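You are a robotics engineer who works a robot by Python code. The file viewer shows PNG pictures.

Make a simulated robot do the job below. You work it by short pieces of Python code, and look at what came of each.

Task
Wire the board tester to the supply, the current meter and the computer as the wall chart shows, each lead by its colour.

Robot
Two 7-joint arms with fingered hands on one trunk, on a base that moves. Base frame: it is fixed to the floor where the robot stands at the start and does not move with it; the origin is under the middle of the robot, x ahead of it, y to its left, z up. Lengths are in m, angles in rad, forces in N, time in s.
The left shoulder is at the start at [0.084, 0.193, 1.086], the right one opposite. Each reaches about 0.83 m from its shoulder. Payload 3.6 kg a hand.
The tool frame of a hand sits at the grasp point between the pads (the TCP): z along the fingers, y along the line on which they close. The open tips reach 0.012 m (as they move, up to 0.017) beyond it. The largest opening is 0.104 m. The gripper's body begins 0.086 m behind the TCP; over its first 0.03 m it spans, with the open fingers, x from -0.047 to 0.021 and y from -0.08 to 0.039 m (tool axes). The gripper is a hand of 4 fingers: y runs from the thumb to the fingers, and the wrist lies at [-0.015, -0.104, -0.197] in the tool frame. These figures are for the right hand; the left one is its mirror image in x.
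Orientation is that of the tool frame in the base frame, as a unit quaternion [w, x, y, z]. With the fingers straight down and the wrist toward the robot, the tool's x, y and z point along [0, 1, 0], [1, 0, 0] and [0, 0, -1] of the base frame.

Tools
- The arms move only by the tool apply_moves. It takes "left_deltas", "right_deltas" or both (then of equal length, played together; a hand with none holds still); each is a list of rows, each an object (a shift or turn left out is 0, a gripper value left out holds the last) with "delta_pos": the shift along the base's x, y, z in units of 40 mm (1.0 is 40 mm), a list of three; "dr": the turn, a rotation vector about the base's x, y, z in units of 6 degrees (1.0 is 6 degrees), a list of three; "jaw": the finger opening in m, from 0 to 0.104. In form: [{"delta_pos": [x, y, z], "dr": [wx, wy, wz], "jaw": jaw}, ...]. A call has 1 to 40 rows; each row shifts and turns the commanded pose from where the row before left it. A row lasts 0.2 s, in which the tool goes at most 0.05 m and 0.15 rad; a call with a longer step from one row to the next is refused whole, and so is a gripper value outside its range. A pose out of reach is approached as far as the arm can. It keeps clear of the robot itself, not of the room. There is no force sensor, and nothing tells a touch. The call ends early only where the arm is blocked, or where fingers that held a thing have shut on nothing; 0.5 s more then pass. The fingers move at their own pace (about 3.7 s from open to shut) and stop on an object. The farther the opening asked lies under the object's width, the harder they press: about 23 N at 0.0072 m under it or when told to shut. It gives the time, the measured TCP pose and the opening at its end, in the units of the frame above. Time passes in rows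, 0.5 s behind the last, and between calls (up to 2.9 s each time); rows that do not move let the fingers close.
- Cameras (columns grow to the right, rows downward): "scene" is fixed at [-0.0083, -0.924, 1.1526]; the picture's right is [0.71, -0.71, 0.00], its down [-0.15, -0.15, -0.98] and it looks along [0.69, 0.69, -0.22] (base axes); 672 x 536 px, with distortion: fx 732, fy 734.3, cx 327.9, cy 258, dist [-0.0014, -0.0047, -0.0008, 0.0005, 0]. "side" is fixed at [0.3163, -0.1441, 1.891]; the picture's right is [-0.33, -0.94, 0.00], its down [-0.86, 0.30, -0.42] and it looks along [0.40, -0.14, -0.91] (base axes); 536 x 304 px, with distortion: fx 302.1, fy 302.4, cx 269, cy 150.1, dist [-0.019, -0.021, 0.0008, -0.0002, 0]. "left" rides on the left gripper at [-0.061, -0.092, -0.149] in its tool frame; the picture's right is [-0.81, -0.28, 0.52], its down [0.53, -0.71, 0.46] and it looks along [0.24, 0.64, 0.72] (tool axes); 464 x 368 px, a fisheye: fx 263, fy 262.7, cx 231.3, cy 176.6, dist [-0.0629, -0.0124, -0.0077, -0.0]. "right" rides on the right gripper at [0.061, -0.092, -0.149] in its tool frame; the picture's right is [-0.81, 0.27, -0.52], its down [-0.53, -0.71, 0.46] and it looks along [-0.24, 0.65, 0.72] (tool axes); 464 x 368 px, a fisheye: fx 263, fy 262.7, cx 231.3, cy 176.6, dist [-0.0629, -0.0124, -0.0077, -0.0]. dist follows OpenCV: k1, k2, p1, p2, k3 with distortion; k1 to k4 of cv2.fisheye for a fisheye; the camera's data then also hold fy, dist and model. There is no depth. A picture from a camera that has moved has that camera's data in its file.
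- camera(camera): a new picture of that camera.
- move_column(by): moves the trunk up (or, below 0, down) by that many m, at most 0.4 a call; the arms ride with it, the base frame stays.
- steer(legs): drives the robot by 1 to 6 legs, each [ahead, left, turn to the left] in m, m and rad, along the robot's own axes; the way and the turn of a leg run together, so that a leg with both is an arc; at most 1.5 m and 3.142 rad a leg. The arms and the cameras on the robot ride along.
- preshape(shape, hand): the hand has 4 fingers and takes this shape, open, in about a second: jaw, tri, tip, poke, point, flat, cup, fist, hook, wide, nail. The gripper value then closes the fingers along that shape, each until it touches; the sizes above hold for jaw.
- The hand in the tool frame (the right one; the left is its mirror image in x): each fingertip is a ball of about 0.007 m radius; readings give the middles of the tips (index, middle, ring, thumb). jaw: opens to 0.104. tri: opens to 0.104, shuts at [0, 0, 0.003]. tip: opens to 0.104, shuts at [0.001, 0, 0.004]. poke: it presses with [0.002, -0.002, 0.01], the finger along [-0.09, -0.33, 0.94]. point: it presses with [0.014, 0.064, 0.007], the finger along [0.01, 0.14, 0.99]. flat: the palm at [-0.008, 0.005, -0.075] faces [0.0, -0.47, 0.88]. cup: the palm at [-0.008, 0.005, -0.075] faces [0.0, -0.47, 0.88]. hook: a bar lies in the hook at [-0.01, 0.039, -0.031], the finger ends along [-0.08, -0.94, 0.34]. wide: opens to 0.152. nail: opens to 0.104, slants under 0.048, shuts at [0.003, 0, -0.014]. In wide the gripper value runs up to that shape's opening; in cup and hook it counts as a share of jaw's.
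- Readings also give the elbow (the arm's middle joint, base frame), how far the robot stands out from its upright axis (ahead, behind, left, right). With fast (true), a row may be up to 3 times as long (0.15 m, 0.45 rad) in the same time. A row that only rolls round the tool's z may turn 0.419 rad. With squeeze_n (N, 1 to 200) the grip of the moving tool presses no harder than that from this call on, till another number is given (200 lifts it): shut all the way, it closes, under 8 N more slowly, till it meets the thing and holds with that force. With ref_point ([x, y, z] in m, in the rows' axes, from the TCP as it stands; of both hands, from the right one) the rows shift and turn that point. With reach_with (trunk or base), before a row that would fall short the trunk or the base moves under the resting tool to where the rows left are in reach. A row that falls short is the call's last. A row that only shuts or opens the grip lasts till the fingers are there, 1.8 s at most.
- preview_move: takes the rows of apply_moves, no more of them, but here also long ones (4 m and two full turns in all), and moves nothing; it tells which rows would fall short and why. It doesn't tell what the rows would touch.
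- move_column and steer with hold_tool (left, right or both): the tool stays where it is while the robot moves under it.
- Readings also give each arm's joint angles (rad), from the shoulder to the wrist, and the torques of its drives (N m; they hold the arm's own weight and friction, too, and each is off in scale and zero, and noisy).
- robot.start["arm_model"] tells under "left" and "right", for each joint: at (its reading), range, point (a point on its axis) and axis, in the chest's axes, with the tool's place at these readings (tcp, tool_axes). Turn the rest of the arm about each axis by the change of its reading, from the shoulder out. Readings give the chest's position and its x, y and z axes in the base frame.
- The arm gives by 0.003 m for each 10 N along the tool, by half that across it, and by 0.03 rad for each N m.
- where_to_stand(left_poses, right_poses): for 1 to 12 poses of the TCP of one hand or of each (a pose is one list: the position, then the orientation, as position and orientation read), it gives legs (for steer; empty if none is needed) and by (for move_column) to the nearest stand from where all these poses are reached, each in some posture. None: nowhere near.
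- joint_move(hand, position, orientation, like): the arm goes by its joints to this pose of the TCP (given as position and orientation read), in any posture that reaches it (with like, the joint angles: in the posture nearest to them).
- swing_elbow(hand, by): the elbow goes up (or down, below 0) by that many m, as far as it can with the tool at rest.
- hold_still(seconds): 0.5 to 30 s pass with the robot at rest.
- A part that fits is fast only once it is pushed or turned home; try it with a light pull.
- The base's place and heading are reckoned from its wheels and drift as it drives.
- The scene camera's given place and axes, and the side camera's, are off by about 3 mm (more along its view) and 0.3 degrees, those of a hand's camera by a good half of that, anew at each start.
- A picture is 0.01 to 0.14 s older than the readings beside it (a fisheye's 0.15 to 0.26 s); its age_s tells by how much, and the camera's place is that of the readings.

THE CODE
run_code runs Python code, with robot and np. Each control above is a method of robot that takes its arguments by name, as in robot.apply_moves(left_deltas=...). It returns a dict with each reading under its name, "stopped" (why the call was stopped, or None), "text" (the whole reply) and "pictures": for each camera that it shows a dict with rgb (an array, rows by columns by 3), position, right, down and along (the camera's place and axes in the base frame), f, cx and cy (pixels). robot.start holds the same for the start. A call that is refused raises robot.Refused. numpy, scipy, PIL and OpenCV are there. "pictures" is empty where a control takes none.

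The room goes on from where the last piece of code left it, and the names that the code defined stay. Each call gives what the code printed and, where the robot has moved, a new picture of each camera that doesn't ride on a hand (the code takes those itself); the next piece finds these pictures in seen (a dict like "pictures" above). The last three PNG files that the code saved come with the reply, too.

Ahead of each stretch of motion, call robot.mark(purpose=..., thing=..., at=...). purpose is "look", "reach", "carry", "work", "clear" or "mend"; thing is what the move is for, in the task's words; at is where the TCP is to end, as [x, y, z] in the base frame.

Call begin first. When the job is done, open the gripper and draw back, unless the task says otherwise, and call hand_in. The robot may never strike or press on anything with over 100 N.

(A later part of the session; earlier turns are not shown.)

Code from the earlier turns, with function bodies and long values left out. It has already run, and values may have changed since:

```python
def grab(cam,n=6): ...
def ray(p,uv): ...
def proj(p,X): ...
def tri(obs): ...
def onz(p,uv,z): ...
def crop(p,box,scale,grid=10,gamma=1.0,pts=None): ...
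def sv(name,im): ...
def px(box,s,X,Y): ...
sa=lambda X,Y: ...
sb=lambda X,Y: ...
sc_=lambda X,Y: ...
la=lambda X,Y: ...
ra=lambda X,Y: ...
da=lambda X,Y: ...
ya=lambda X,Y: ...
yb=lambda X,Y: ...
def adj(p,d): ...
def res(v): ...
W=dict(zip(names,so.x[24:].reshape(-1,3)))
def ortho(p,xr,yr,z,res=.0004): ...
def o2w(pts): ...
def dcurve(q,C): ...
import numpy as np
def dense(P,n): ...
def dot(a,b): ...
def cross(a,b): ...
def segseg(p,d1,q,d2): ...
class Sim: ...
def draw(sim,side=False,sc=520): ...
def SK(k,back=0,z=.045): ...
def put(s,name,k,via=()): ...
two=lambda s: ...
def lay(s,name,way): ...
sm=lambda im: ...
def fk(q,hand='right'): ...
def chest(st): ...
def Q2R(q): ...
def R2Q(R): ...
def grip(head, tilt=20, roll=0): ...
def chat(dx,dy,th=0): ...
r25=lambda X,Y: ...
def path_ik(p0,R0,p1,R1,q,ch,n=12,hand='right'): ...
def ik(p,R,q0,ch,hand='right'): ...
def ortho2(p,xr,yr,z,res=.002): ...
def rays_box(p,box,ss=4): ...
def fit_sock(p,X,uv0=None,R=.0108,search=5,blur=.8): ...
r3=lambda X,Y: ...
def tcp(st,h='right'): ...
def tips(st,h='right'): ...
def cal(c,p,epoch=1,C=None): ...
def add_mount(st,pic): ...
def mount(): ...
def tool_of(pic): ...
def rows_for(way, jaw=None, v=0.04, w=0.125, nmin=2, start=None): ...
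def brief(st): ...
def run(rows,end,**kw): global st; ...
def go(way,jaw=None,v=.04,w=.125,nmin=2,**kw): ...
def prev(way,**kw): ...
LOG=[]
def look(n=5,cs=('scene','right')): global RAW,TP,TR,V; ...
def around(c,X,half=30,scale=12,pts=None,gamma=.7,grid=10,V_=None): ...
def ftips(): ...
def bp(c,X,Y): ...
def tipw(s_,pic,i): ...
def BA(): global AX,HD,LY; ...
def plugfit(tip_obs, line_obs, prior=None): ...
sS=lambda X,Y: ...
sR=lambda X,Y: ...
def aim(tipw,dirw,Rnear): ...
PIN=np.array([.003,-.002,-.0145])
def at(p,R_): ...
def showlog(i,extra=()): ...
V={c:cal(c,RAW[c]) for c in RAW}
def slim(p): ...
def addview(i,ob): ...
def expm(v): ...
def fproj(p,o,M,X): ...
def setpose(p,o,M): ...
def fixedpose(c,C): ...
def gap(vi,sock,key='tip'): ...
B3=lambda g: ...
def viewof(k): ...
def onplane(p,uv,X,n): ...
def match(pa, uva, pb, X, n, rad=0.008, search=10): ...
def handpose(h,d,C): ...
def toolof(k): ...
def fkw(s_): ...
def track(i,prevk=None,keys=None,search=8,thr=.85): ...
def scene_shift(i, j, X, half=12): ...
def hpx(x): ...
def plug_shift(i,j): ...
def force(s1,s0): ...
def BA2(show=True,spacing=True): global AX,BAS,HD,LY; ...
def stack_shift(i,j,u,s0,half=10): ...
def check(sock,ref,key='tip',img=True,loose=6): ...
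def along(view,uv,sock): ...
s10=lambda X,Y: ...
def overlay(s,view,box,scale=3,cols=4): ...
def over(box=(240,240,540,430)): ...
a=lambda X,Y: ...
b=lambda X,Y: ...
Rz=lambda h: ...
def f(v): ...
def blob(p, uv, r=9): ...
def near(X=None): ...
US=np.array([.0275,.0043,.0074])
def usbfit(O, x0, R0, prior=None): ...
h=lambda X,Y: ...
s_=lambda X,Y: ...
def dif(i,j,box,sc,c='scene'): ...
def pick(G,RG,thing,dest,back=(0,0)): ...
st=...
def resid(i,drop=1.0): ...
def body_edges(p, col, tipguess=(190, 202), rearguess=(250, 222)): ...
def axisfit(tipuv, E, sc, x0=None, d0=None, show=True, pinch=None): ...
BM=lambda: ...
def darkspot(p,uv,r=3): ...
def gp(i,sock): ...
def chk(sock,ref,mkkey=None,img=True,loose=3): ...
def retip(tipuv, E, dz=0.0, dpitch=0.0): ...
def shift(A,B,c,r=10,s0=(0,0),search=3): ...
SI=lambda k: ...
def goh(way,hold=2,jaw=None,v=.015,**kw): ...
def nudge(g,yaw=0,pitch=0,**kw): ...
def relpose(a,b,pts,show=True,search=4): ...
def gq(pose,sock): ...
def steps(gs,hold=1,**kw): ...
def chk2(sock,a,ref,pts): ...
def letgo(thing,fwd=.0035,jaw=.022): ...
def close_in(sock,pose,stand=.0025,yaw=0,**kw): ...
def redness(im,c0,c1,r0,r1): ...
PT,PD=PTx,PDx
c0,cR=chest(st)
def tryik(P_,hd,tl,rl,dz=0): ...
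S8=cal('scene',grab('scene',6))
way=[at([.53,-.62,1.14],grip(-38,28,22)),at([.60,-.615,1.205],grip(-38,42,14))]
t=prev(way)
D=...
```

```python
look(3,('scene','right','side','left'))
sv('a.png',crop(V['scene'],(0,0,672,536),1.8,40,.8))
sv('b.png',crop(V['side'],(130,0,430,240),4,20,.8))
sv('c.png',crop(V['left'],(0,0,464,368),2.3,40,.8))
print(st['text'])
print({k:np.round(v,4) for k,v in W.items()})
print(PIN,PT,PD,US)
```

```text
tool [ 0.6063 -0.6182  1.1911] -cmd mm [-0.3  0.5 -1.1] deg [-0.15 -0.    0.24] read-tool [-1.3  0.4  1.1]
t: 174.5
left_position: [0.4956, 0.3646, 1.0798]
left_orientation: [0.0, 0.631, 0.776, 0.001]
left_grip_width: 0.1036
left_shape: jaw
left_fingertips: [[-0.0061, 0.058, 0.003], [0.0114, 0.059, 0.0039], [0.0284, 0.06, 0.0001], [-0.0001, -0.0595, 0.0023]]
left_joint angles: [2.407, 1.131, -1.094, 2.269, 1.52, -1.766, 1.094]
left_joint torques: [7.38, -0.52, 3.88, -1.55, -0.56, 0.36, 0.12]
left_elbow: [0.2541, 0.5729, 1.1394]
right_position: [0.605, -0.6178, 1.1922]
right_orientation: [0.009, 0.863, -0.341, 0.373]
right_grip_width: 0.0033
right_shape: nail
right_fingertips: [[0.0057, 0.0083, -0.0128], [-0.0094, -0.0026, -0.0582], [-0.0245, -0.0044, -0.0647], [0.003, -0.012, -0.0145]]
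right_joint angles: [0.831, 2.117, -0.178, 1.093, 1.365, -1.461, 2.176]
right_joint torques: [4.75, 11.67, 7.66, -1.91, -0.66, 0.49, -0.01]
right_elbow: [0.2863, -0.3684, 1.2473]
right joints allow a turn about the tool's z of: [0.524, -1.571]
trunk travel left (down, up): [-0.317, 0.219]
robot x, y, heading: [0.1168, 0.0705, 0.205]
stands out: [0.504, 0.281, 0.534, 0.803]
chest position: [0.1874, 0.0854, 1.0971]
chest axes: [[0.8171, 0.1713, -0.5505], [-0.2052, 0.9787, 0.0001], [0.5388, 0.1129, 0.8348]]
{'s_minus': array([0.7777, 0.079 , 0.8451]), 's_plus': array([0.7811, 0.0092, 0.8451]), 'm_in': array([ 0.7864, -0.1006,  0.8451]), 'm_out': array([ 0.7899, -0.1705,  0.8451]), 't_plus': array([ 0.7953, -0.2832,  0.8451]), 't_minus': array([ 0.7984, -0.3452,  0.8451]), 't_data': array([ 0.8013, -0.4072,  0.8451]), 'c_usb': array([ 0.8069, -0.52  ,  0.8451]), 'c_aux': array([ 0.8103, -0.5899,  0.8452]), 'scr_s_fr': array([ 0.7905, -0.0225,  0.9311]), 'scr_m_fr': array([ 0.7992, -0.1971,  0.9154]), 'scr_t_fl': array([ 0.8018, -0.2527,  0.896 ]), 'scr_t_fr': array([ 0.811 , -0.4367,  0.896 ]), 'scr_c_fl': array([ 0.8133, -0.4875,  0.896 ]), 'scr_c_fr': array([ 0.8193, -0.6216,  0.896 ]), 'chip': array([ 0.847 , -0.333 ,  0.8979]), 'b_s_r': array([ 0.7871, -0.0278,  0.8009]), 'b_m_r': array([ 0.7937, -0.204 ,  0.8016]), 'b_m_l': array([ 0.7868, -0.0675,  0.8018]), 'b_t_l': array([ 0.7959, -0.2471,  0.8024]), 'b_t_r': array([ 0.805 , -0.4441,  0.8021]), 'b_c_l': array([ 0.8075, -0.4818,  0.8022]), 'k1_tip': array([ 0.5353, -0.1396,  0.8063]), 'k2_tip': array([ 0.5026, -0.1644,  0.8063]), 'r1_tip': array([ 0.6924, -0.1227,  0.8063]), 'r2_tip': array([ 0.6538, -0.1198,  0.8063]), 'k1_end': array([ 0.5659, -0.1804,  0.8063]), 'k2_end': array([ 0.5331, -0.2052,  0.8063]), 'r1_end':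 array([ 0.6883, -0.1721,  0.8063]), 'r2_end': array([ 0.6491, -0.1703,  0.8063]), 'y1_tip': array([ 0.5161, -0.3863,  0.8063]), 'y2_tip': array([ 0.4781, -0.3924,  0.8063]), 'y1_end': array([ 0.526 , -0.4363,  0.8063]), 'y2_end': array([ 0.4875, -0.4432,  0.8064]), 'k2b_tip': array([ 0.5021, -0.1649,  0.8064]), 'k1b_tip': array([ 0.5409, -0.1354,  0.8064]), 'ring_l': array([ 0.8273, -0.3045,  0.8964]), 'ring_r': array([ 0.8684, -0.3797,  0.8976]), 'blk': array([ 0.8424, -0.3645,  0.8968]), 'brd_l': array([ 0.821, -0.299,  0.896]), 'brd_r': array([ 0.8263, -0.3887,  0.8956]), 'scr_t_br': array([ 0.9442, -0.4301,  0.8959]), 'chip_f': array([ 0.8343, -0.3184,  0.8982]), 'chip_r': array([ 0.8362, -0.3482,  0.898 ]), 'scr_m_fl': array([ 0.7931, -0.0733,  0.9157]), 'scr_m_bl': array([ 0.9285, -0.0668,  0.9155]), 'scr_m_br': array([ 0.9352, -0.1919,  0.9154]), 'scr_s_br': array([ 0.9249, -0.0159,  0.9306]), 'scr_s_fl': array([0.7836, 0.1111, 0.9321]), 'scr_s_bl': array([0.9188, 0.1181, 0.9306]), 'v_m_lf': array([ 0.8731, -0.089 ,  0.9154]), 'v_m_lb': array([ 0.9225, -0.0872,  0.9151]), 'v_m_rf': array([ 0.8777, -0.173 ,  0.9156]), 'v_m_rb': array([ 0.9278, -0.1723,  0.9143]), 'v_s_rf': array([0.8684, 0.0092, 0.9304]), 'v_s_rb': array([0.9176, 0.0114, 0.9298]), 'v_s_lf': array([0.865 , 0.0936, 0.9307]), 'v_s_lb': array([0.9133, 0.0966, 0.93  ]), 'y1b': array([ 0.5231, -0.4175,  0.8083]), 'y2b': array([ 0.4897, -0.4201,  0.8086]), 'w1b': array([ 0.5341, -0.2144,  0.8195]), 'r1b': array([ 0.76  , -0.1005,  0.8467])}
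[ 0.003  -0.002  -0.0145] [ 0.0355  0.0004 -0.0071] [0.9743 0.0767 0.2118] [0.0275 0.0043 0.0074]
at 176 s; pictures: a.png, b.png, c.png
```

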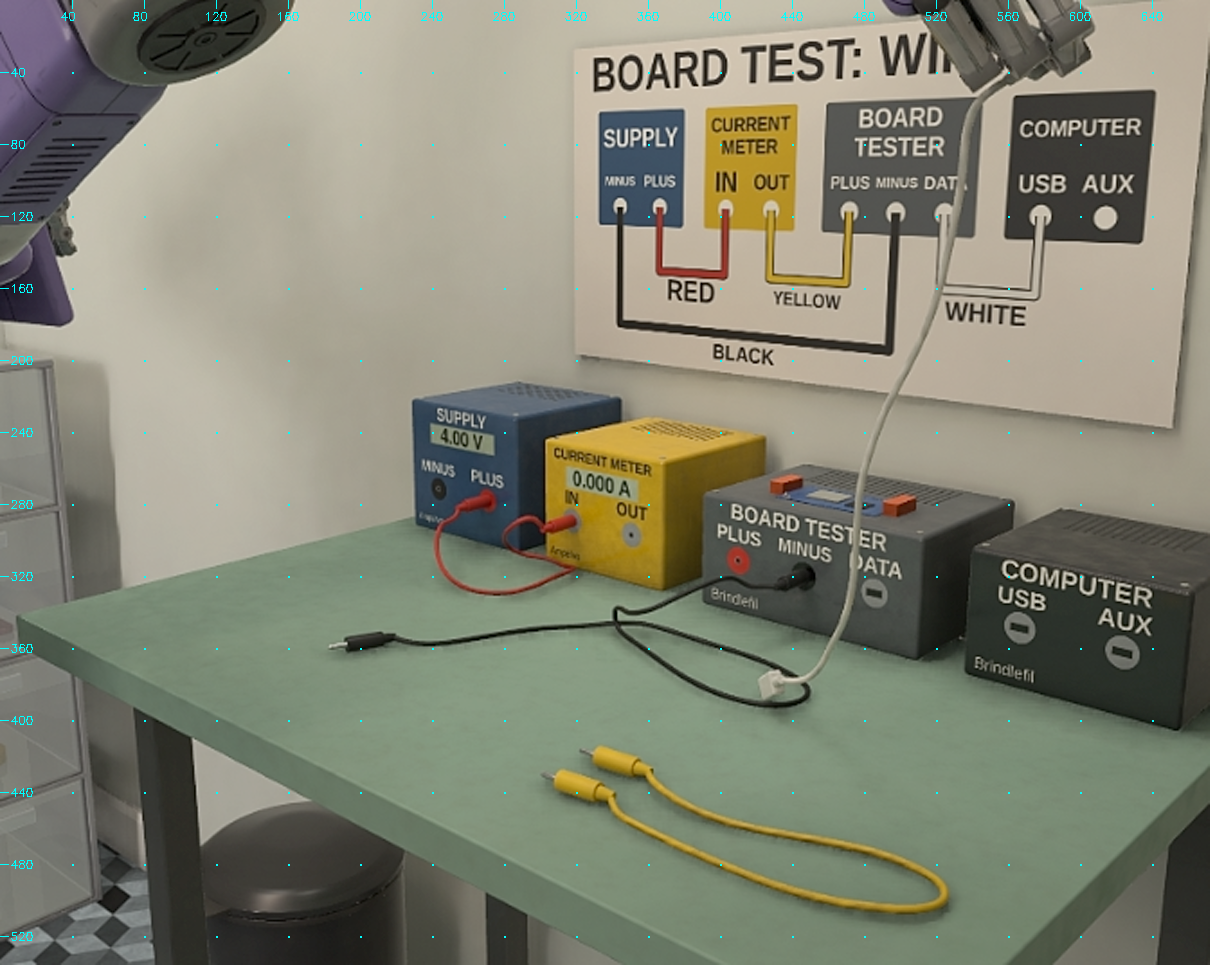

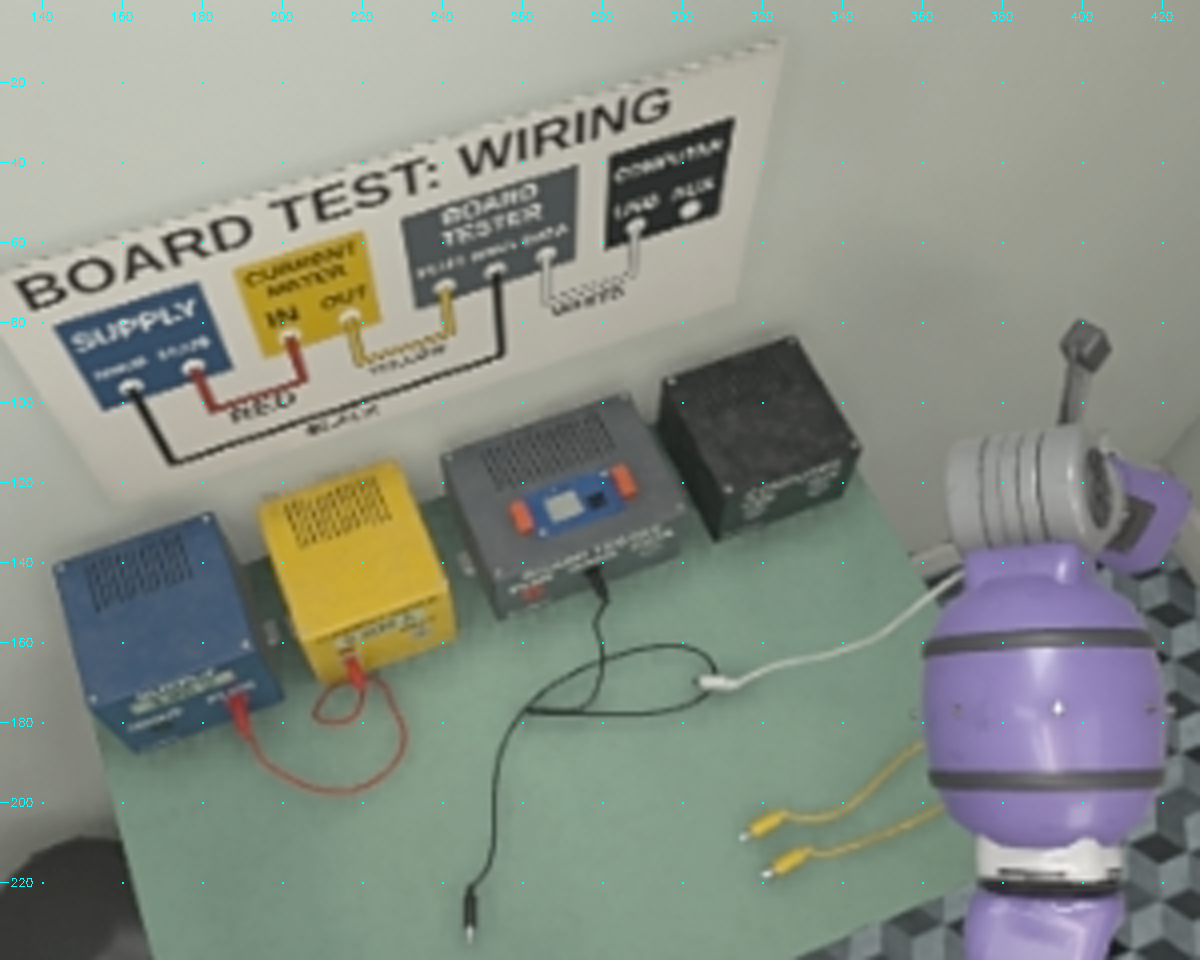

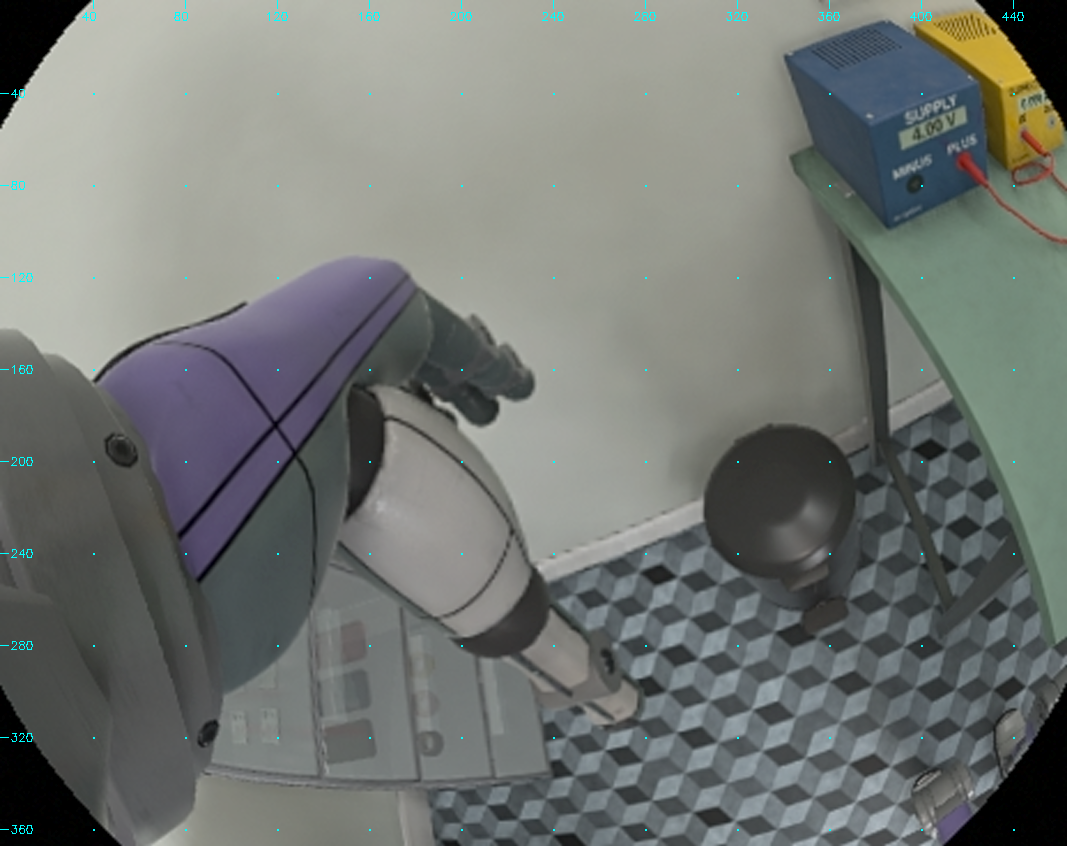

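```python
look(8,('scene','right','side'))
sv('a.png',crop(V['scene'],(400,340,480,410),13,10,.8))
sv('b.png',crop(V['side'],(280,150,340,195),18,10,.8))
```

```text
tool [ 0.6063 -0.6182  1.1911] -cmd mm [-0.3  0.5 -1.1] deg [-0.15 -0.    0.24] read-tool [-1.3  0.4  1.1]
at 176 s; pictures: a.png, b.png
```

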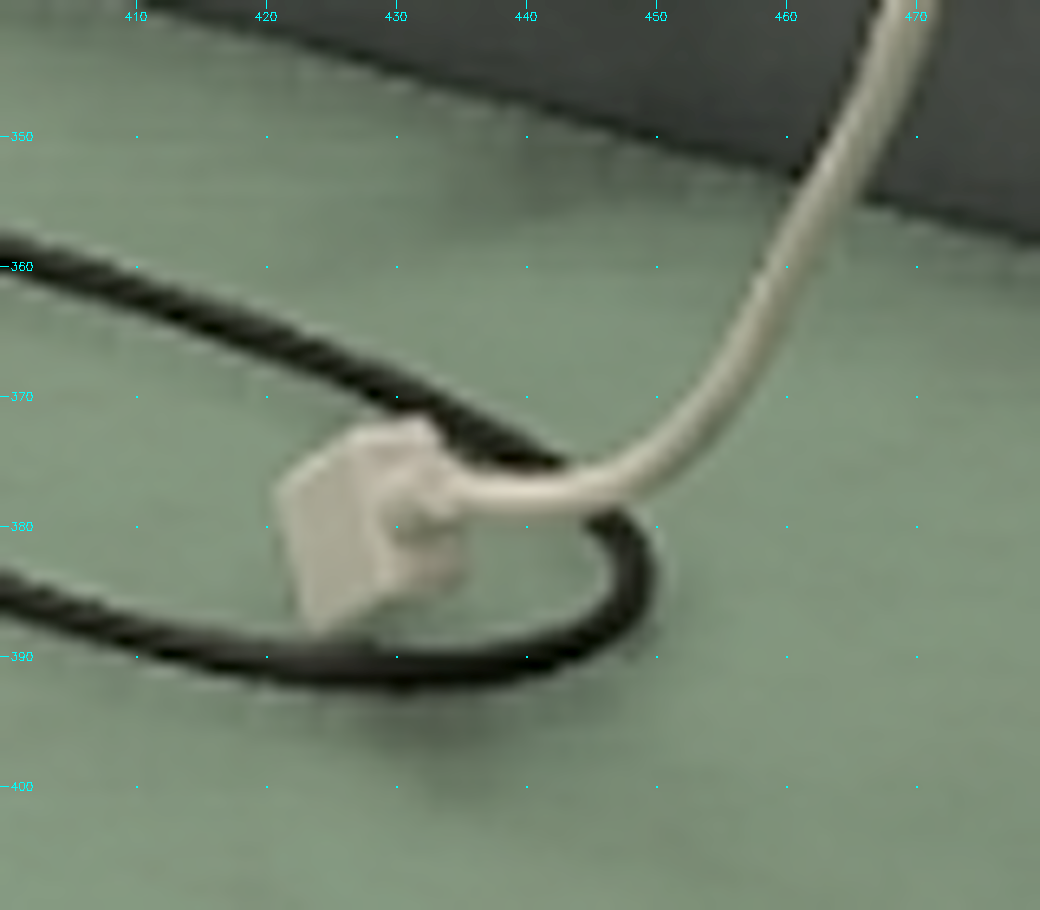

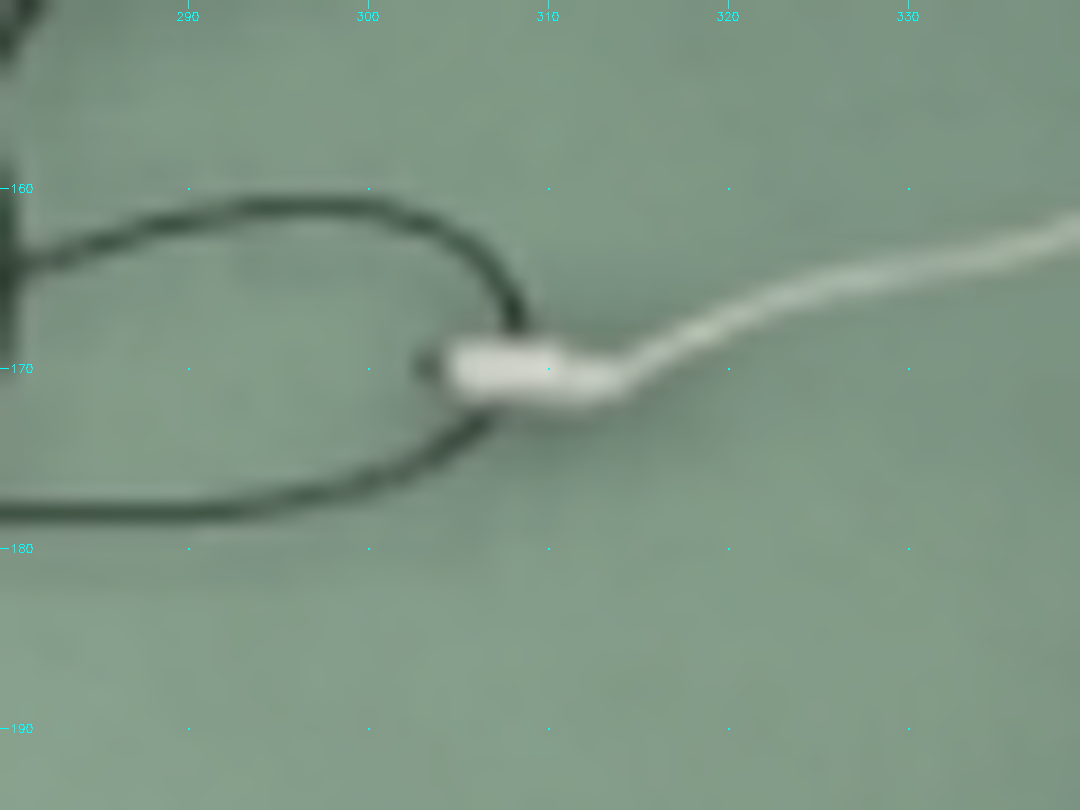

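```python
for a,b in [((431.5,378.5),(310.7,170)),((425.5,381),(304.5,170)),((434,377.5),(314,170.6))]:
    print(tri([(V['scene'],np.array(a)),(V['side'],np.array(b))]))
sc=np.array([(434,377.5),(446,377.3),(452,373),(458,363),(464,351),(469,340),(473,320),(476,290),(479,265),(487,240),(500,210),(514,185),(523,160),(530,125),(535,90),(540,65),(555,48)],float)
sd=np.array([(314,170.6),(318,168),(324,165.4),(334,163.6),(340,161.5),(347,157.5),(355,152),(362,147.5),(369,143.5)],float)
def curve3(sc,sd,A='scene',Bc='side'):
    s=np.r_[0,np.cumsum(np.linalg.norm(np.diff(sd,axis=0),axis=1))];D=np.c_[np.interp(np.linspace(0,s[-1],150),s,sd[:,0]),np.interp(np.linspace(0,s[-1],150),s,sd[:,1])]
    out=[]
    for a in sc:
        o,d=ray(V[A],a);ts=np.linspace(.4,1.4,2000);U=proj(V[Bc],o+ts[:,None]*d)
        e=np.linalg.norm(U[:,None]-D[None],axis=2).min(1);i=e.argmin();out.append(np.r_[o+ts[i]*d,e[i]])
    return np.array(out)
C=curve3(sc,sd);print(np.round(C,3))
for uv in [(448,384),(440,389.5),(425,391),(400,385),(370,369),(345,347),(341,340),(440,375),(400,358),(360,346),(330,346),(300,349),(260,354),(230,357),(215,354)]:
    print(uv,np.round(onz(V['scene'],np.array(uv),.803),3))
for uv in [(360,428),(380,448),(420,460),(480,468),(520,485),(524,497),(505,504),(450,497),(380,468),(340,445)]:
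    print('y',uv,np.round(onz(V['scene'],np.array(uv),.803),3))
sv('a.png',ortho(V['scene'],(.38,.85),(-.72,.15),.803,.0008))
```

```text
(array([ 0.6577, -0.4282,  0.822 ]), array([-0.0116,  0.0047,  0.0155, -0.037 ]))
(array([ 0.6703, -0.4099,  0.8099]), array([-0.1006,  0.0404,  0.1301, -0.3161]))
(array([ 0.6497, -0.4377,  0.8282]), array([-0.0409,  0.0168,  0.0555, -0.1319]))
[[ 0.65  -0.438  0.828  0.164]
 [ 0.653 -0.453  0.832  0.134]
 [ 0.652 -0.461  0.84   0.143]
 [ 0.647 -0.472  0.856  0.083]
 [ 0.638 -0.486  0.876  0.057]
 [ 0.631 -0.496  0.893  0.067]
 [ 0.623 -0.506  0.919  0.144]
 [ 0.614 -0.513  0.955  0.14 ]
 [ 0.609 -0.519  0.983  0.059]
 [ 0.606 -0.529  1.01   0.06 ]
 [ 0.603 -0.543  1.042  0.08 ]
 [ 0.6   -0.559  1.067  0.125]
 [ 0.602 -0.565  1.091  4.77 ]
 [ 0.605 -0.569  1.122 12.085]
 [ 0.605 -0.572  1.153 19.158]
 [ 0.606 -0.575  1.175 24.759]
 [ 0.611 -0.586  1.189 31.655]]
(448, 384) [ 0.696 -0.425  0.803]
(440, 389.5) [ 0.675 -0.428  0.803]
(425, 391) [ 0.659 -0.418  0.803]
(400, 385) [ 0.652 -0.385  0.803]
(370, 369) [ 0.666 -0.324  0.803]
(345, 347) [ 0.704 -0.242  0.803]
(341, 340) [ 0.721 -0.217  0.803]
(440, 375) [ 0.713 -0.4    0.803]
(400, 358) [ 0.725 -0.325  0.803]
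(360, 346) [ 0.722 -0.254  0.803]
(330, 346) [ 0.692 -0.224  0.803]
(300, 349) [ 0.653 -0.203  0.803]
(260, 354) [ 0.601 -0.179  0.803]
(230, 357) [ 0.564 -0.16   0.803]
(215, 354) [ 0.557 -0.136  0.803]
y (360, 428) [ 0.53  -0.431  0.803]
y (380, 448) [ 0.511 -0.476  0.803]
y (420, 460) [ 0.52  -0.52   0.803]
y (480, 468) [ 0.548 -0.57   0.803]
y (520, 485) [ 0.547 -0.614  0.803]
y (524, 497) [ 0.532 -0.627  0.803]
y (505, 504) [ 0.51  -0.621  0.803]
y (450, 497) [ 0.485 -0.581  0.803]
y (380, 468) [ 0.48  -0.503  0.803]
y (340, 445) [ 0.487 -0.443  0.803]
at 176 s; pictures: a.png
```

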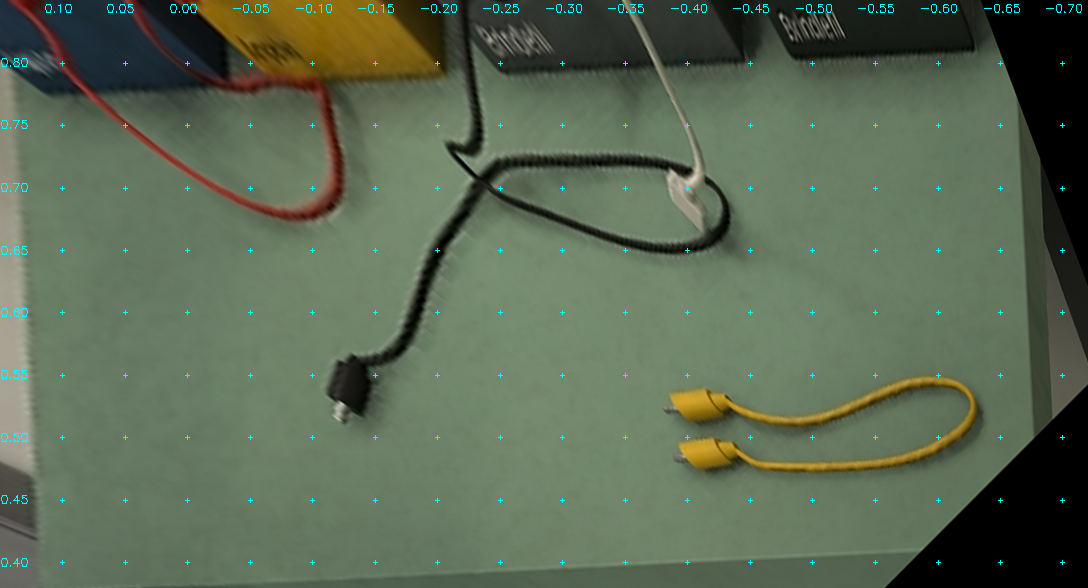

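```python
print(c0,chest(st)[0])
for P in [(0.64,-0.50),(0.66,-0.52),(0.68,-0.52),(0.70,-0.54),(0.64,-0.54)]:
    print(P,'D:',[(h,tryik([*P,.852],h,10,72)) for h in(-55,-45,-35,-25)],' G:',[(h,tryik([*P,.808],h,10,0)) for h in(-60,-50,-40)])
for P,h,t,r in [((0.575,-0.60,1.25),-3,42,14),((0.575,-0.60,1.25),-10,42,14),((0.58,-0.60,1.25),-20,42,30),((0.58,-0.6,1.25),-3,42,0)]:
    print(P,h,t,r);prev([at(P,grip(h,t,r))])
```

```text
[0.1867 0.0854 1.0975] [0.1874 0.0854 1.0971]
(0.64, -0.5) D: [(-55, 'ok(1.3,-1.6,2.1)'), (-45, 'ok(1.1,-1.7,1.9)'), (-35, 'ok(0.9,-1.7,1.7)'), (-25, 'ok(0.6,-1.7,1.4)')]  G: [(-60, 'ok(0.9,-1.9,2.5)'), (-50, 'ok(1.1,-1.9,2.4)'), (-40, 'ok(1.2,-1.8,2.3)')]
(0.66, -0.52) D: [(-55, 'ok(1.1,-1.6,2.1)'), (-45, 'ok(0.9,-1.6,1.8)'), (-35, 'ok(0.6,-1.6,1.6)'), (-25, '--')]  G: [(-60, 'ok(0.6,-1.8,2.3)'), (-50, 'ok(0.8,-1.8,2.3)'), (-40, 'ok(1.0,-1.8,2.2)')]
(0.68, -0.52) D: [(-55, 'ok(1.0,-1.5,2.1)'), (-45, 'ok(0.8,-1.5,1.8)'), (-35, 'ok(0.3,-1.6,1.4)'), (-25, '--')]  G: [(-60, '--'), (-50, 'ok(0.7,-1.8,2.2)'), (-40, 'ok(0.9,-1.7,2.1)')]
(0.7, -0.54) D: [(-55, 'ok(0.8,-1.4,2.0)'), (-45, 'ok(0.2,-1.5,1.6)'), (-35, '--'), (-25, '--')]  G: [(-60, '--'), (-50, '--'), (-40, 'ok(0.5,-1.6,2.0)')]
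(0.64, -0.54) D: [(-55, 'ok(1.0,-1.6,2.0)'), (-45, 'ok(0.8,-1.6,1.8)'), (-35, 'ok(0.4,-1.6,1.4)'), (-25, '--')]  G: [(-60, 'ok(0.7,-1.8,2.3)'), (-50, 'ok(0.9,-1.8,2.3)'), (-40, 'ok(1.1,-1.7,2.2)')]
(0.575, -0.6, 1.25) -3 42 14
7 every row is in reach
right fingertips at the last pose, as now bent (base frame): [[0.576, -0.609, 1.248], [0.536, -0.602, 1.274], [0.519, -0.599, 1.269], [0.574, -0.59, 1.253]]
(0.575, -0.6, 1.25) -10 42 14
6 every row is in reach
right fingertips at the last pose, as now bent (base frame): [[0.575, -0.609, 1.248], [0.536, -0.597, 1.274], [0.52, -0.592, 1.268], [0.576, -0.59, 1.253]]
(0.58, -0.6, 1.25) -20 42 30
5 every row is in reach
right fingertips at the last pose, as now bent (base frame): [[0.578, -0.608, 1.245], [0.54, -0.597, 1.271], [0.525, -0.588, 1.267], [0.582, -0.591, 1.255]]
(0.58, -0.6, 1.25) -3 42 0
7 every row is in reach
right fingertips at the last pose, as now bent (base frame): [[0.581, -0.609, 1.25], [0.541, -0.596, 1.274], [0.525, -0.594, 1.269], [0.579, -0.589, 1.25]]
at 176 s; pictures: scene, side
```

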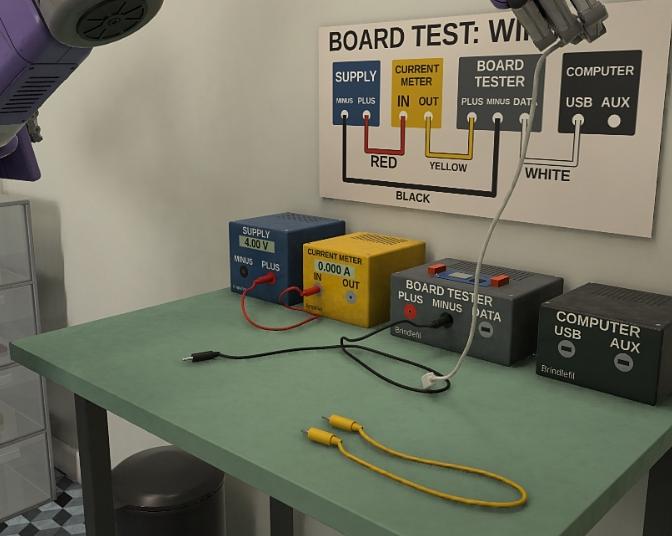

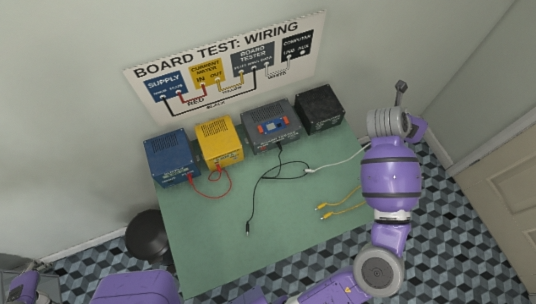

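```python
way=[at((0.602,-0.612,1.238),grip(-34,42,14)),at((0.615,-0.59,1.252),grip(-8,42,14))]
prev(way,v=.03,w=.09)
robot.mark(purpose='carry',thing='white lead',at=way[-1][0].tolist())
go(way,v=.03,w=.09)
look(4,('scene','right','side'))
sv('a.png',crop(V['scene'],(280,200,580,500),3.4,20,.8))
sv('b.png',crop(V['side'],(230,100,400,230),6,20,.8))
```

```text
8 every row is in reach
right fingertips at the last pose, as now bent (base frame): [[0.615, -0.599, 1.249], [0.576, -0.589, 1.275], [0.56, -0.584, 1.27], [0.615, -0.58, 1.254]]
t 177.7 stopped None pos [0.6234, -0.5889, 1.2375] w 0.0033 q [0.874, 2.077, 0.017, 0.925, 1.527, -1.391, 1.55] tips [0.0057, 0.0083, -0.0128] [0.003, -0.012, -0.0145] tq [4.01, 11.85, 7.89, -0.15, -0.19, 0.77, -0.02] chest [0.1876, 0.0855, 1.0971]
tool [ 0.6234 -0.5896  1.2386] -cmd mm [ 0.9  0.3 -0.5] deg [-0.13 -0.34 -0.27] read-tool [-0.   0.7 -1.1]
at 178 s; pictures: scene, side, a.png, b.png
```

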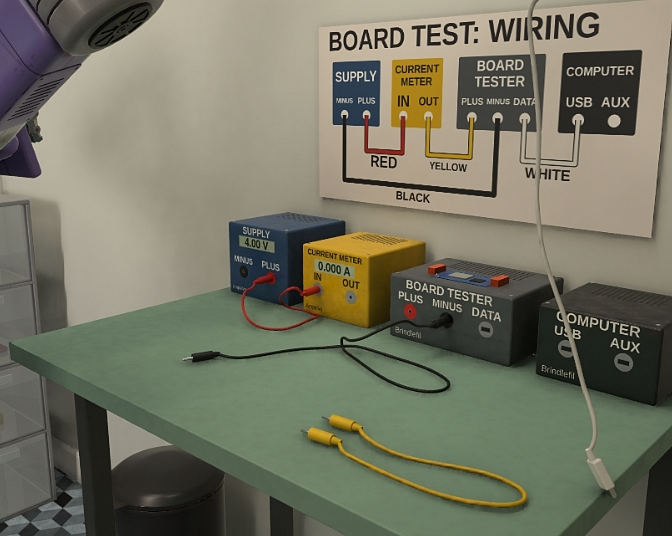

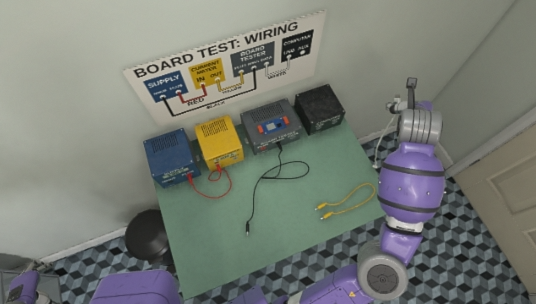

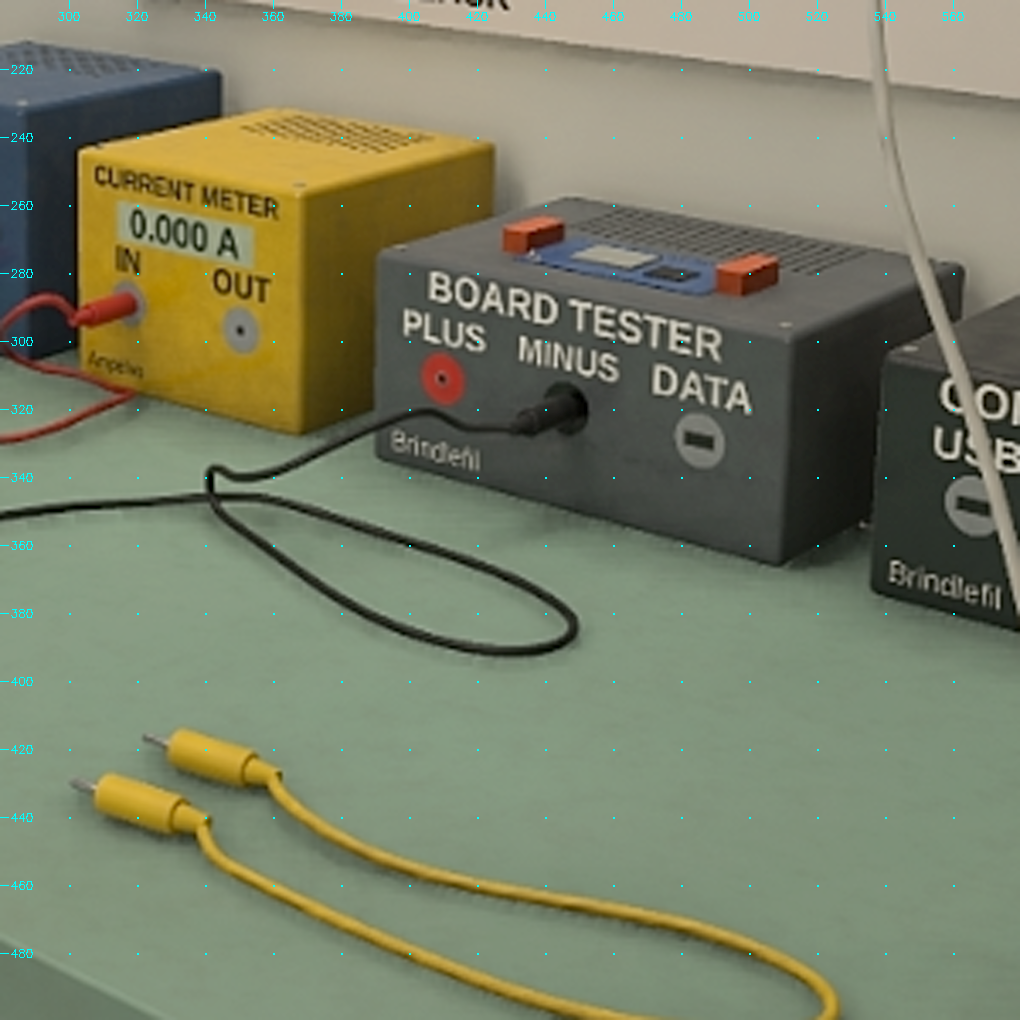

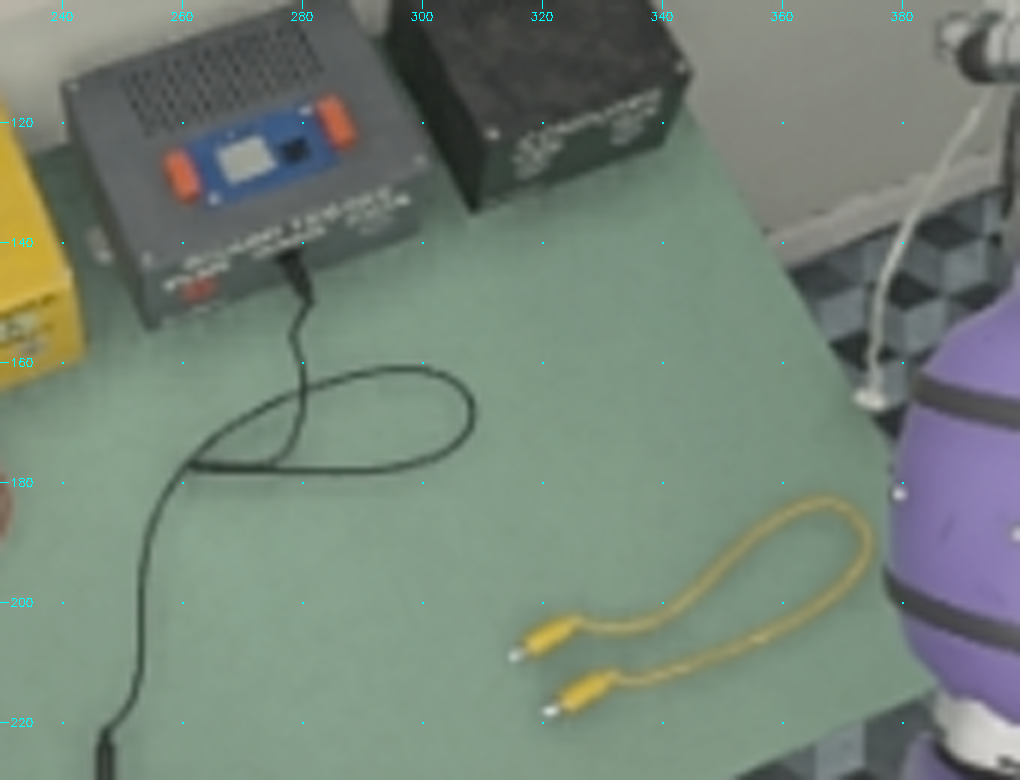

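```python
look(6,('scene','right','side'))
sv('a.png',crop(V['scene'],(540,400,672,536),7,10,.8))
sv('b.png',crop(V['side'],(340,110,410,200),11,10,.8))
sv('c.png',crop(V['right'],(0,0,464,368),2.3,40,.8))
```

```text
tool [ 0.6234 -0.5896  1.2386] -cmd mm [ 0.9  0.3 -0.5] deg [-0.13 -0.34 -0.27] read-tool [-0.   0.7 -1.1]
at 178 s; pictures: a.png, b.png, c.png
```

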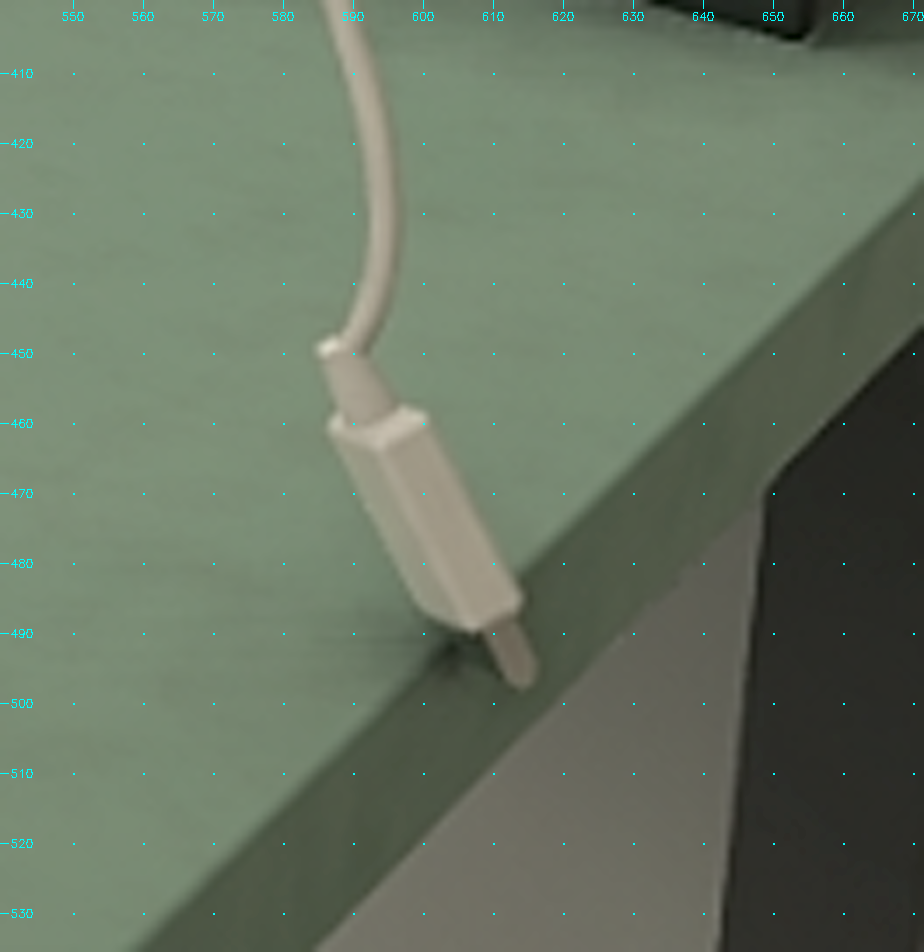

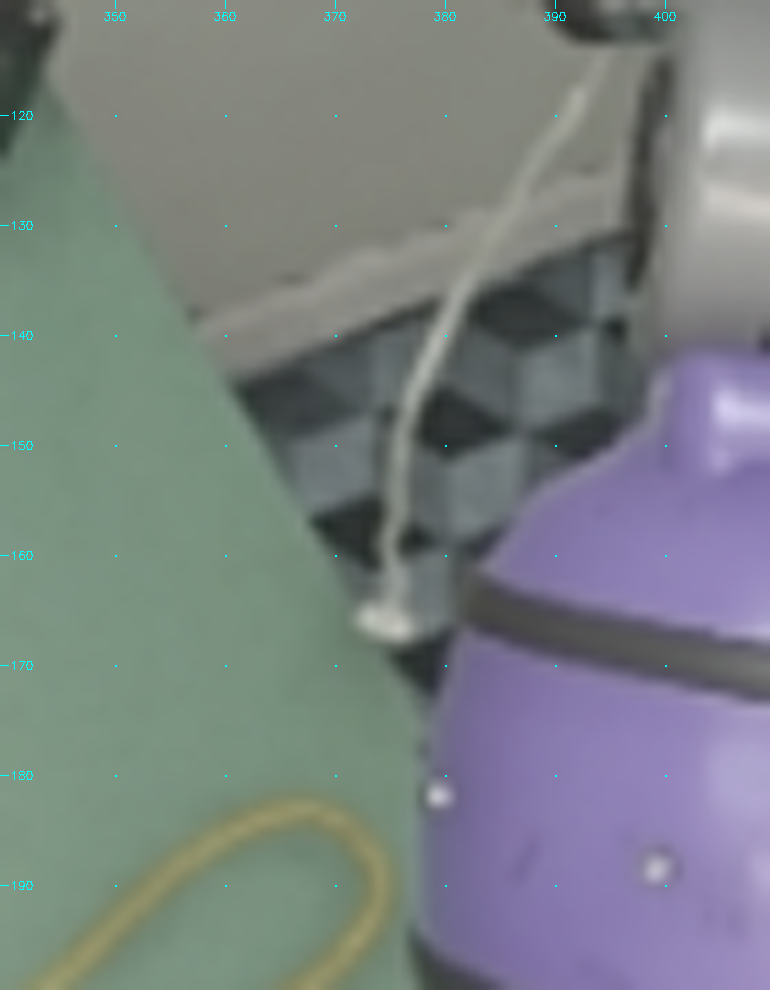

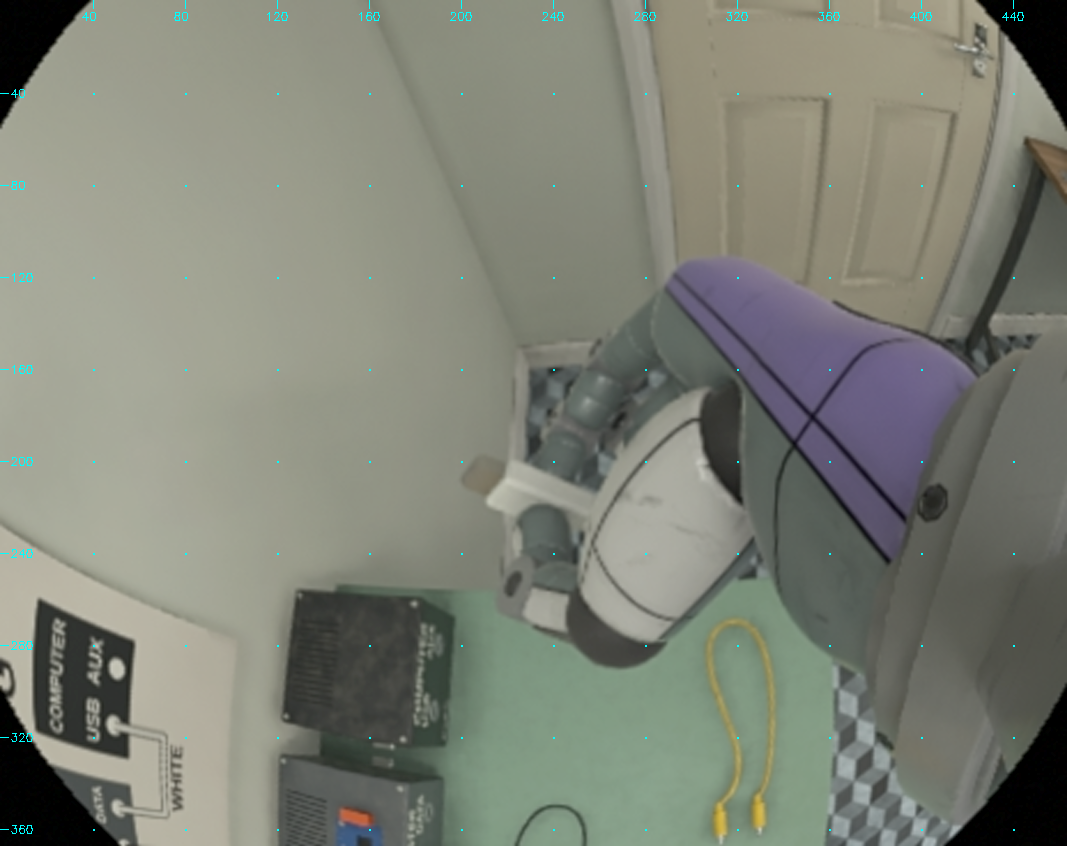

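```python
print(tri([(V['scene'],np.array((593.5,460.5))),(V['side'],np.array((374.5,166.)))]))
print(tri([(V['scene'],np.array((606.5,486.5))),(V['side'],np.array((374.5,166.)))]))
print([ (j['range']) for j in robot.start['arm_model']['right']['joints']] if 'joints' in robot.start['arm_model']['right'] else robot.start['arm_model']['right'].keys())
for P in [(0.50,-0.15,1.285),(0.53,-0.21,1.285),(0.56,-0.27,1.285),(0.57,-0.30,1.2),(0.61,-0.38,1.1),(0.65,-0.46,.97)]:
    print(P,[(h,r,tryik(P,h,10,r)) for h in(-45,-30) for r in (40,72)])
```

```text
(array([ 0.5899, -0.6611,  0.8292]), array([ 0.0237, -0.012 , -0.0531,  0.1004]))
(array([ 0.5958, -0.6724,  0.8057]), array([ 0.0294, -0.0149, -0.0673,  0.1273]))
dict_keys(['at', 'range', 'point', 'axis', 'slides', 'tcp', 'tool_axes'])
(0.5, -0.15, 1.285) [(-45, 40, '--'), (-45, 72, 'ok(1.9,-1.4,3.0)'), (-30, 40, 'ok(1.7,-2.0,2.9)'), (-30, 72, 'ok(1.9,-1.6,3.0)')]
(0.53, -0.21, 1.285) [(-45, 40, 'ok(1.5,-2.0,2.9)'), (-45, 72, 'ok(1.8,-1.5,3.0)'), (-30, 40, 'ok(1.5,-2.0,2.6)'), (-30, 72, 'ok(1.7,-1.8,2.9)')]
(0.56, -0.27, 1.285) [(-45, 40, 'ok(1.4,-2.0,2.7)'), (-45, 72, 'ok(1.6,-1.8,3.0)'), (-30, 40, 'ok(1.3,-2.0,2.4)'), (-30, 72, 'ok(1.5,-1.9,2.7)')]
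(0.57, -0.3, 1.2) [(-45, 40, 'ok(1.6,-2.0,2.8)'), (-45, 72, 'ok(1.8,-1.8,3.0)'), (-30, 40, 'ok(1.6,-2.0,2.5)'), (-30, 72, 'ok(1.6,-1.9,2.7)')]
(0.61, -0.38, 1.1) [(-45, 40, 'ok(1.6,-2.0,2.7)'), (-45, 72, 'ok(1.7,-1.5,2.6)'), (-30, 40, 'ok(1.5,-2.0,2.4)'), (-30, 72, 'ok(1.5,-1.6,2.2)')]
(0.65, -0.46, 0.97) [(-45, 40, 'ok(1.4,-1.6,2.4)'), (-45, 72, 'ok(1.3,-1.2,2.1)'), (-30, 40, 'ok(1.3,-1.6,2.1)'), (-30, 72, 'ok(1.1,-1.4,1.8)')]
at 178 s; pictures: none, as the robot has not moved
```

```python
way=[at((0.615,-0.592,1.292),grip(-9,41,16)),at((0.59,-0.45,1.297),grip(-18,27,42)),at((0.555,-0.25,1.288),grip(-32,10,72))]
t=prev(way,v=.04,w=.11)
if 'every row is in reach' in t:
    robot.mark(purpose='carry',thing='white lead',at=way[-1][0].tolist())
    go(way,v=.04,w=.11)
    look(4,('scene','right','side'))
    sv('a.png',crop(V['scene'],(160,200,460,500),3.4,20,.8))
    sv('b.png',crop(V['side'],(200,120,370,250),6,20,.8))
    sv('c.png',crop(V['right'],(0,0,464,368),2.3,40,.8))
```

```text
13 every row is in reach
right fingertips at the last pose, as now bent (base frame): [[0.555, -0.252, 1.278], [0.517, -0.272, 1.301], [0.501, -0.266, 1.304], [0.555, -0.247, 1.297]]
t 180.9 stopped None pos [0.5588, -0.2375, 1.2821] w 0.0032 q [1.159, 2.131, 0.131, 1.546, 2.445, -1.709, 2.669] tips [0.0057, 0.0083, -0.0128] [0.003, -0.012, -0.0145] tq [1.85, 7.38, 7.65, -2.08, 0.28, 0.45, -0.02] chest [0.1868, 0.0858, 1.0975]
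tool [ 0.5622 -0.2385  1.2814] -cmd mm [ 0.4 -0.2 -0.1] deg [-0.3  -0.04 -0.02] read-tool [-3.4  1.   0.7]
at 185 s; pictures: scene, side, a.png, b.png, c.png
```

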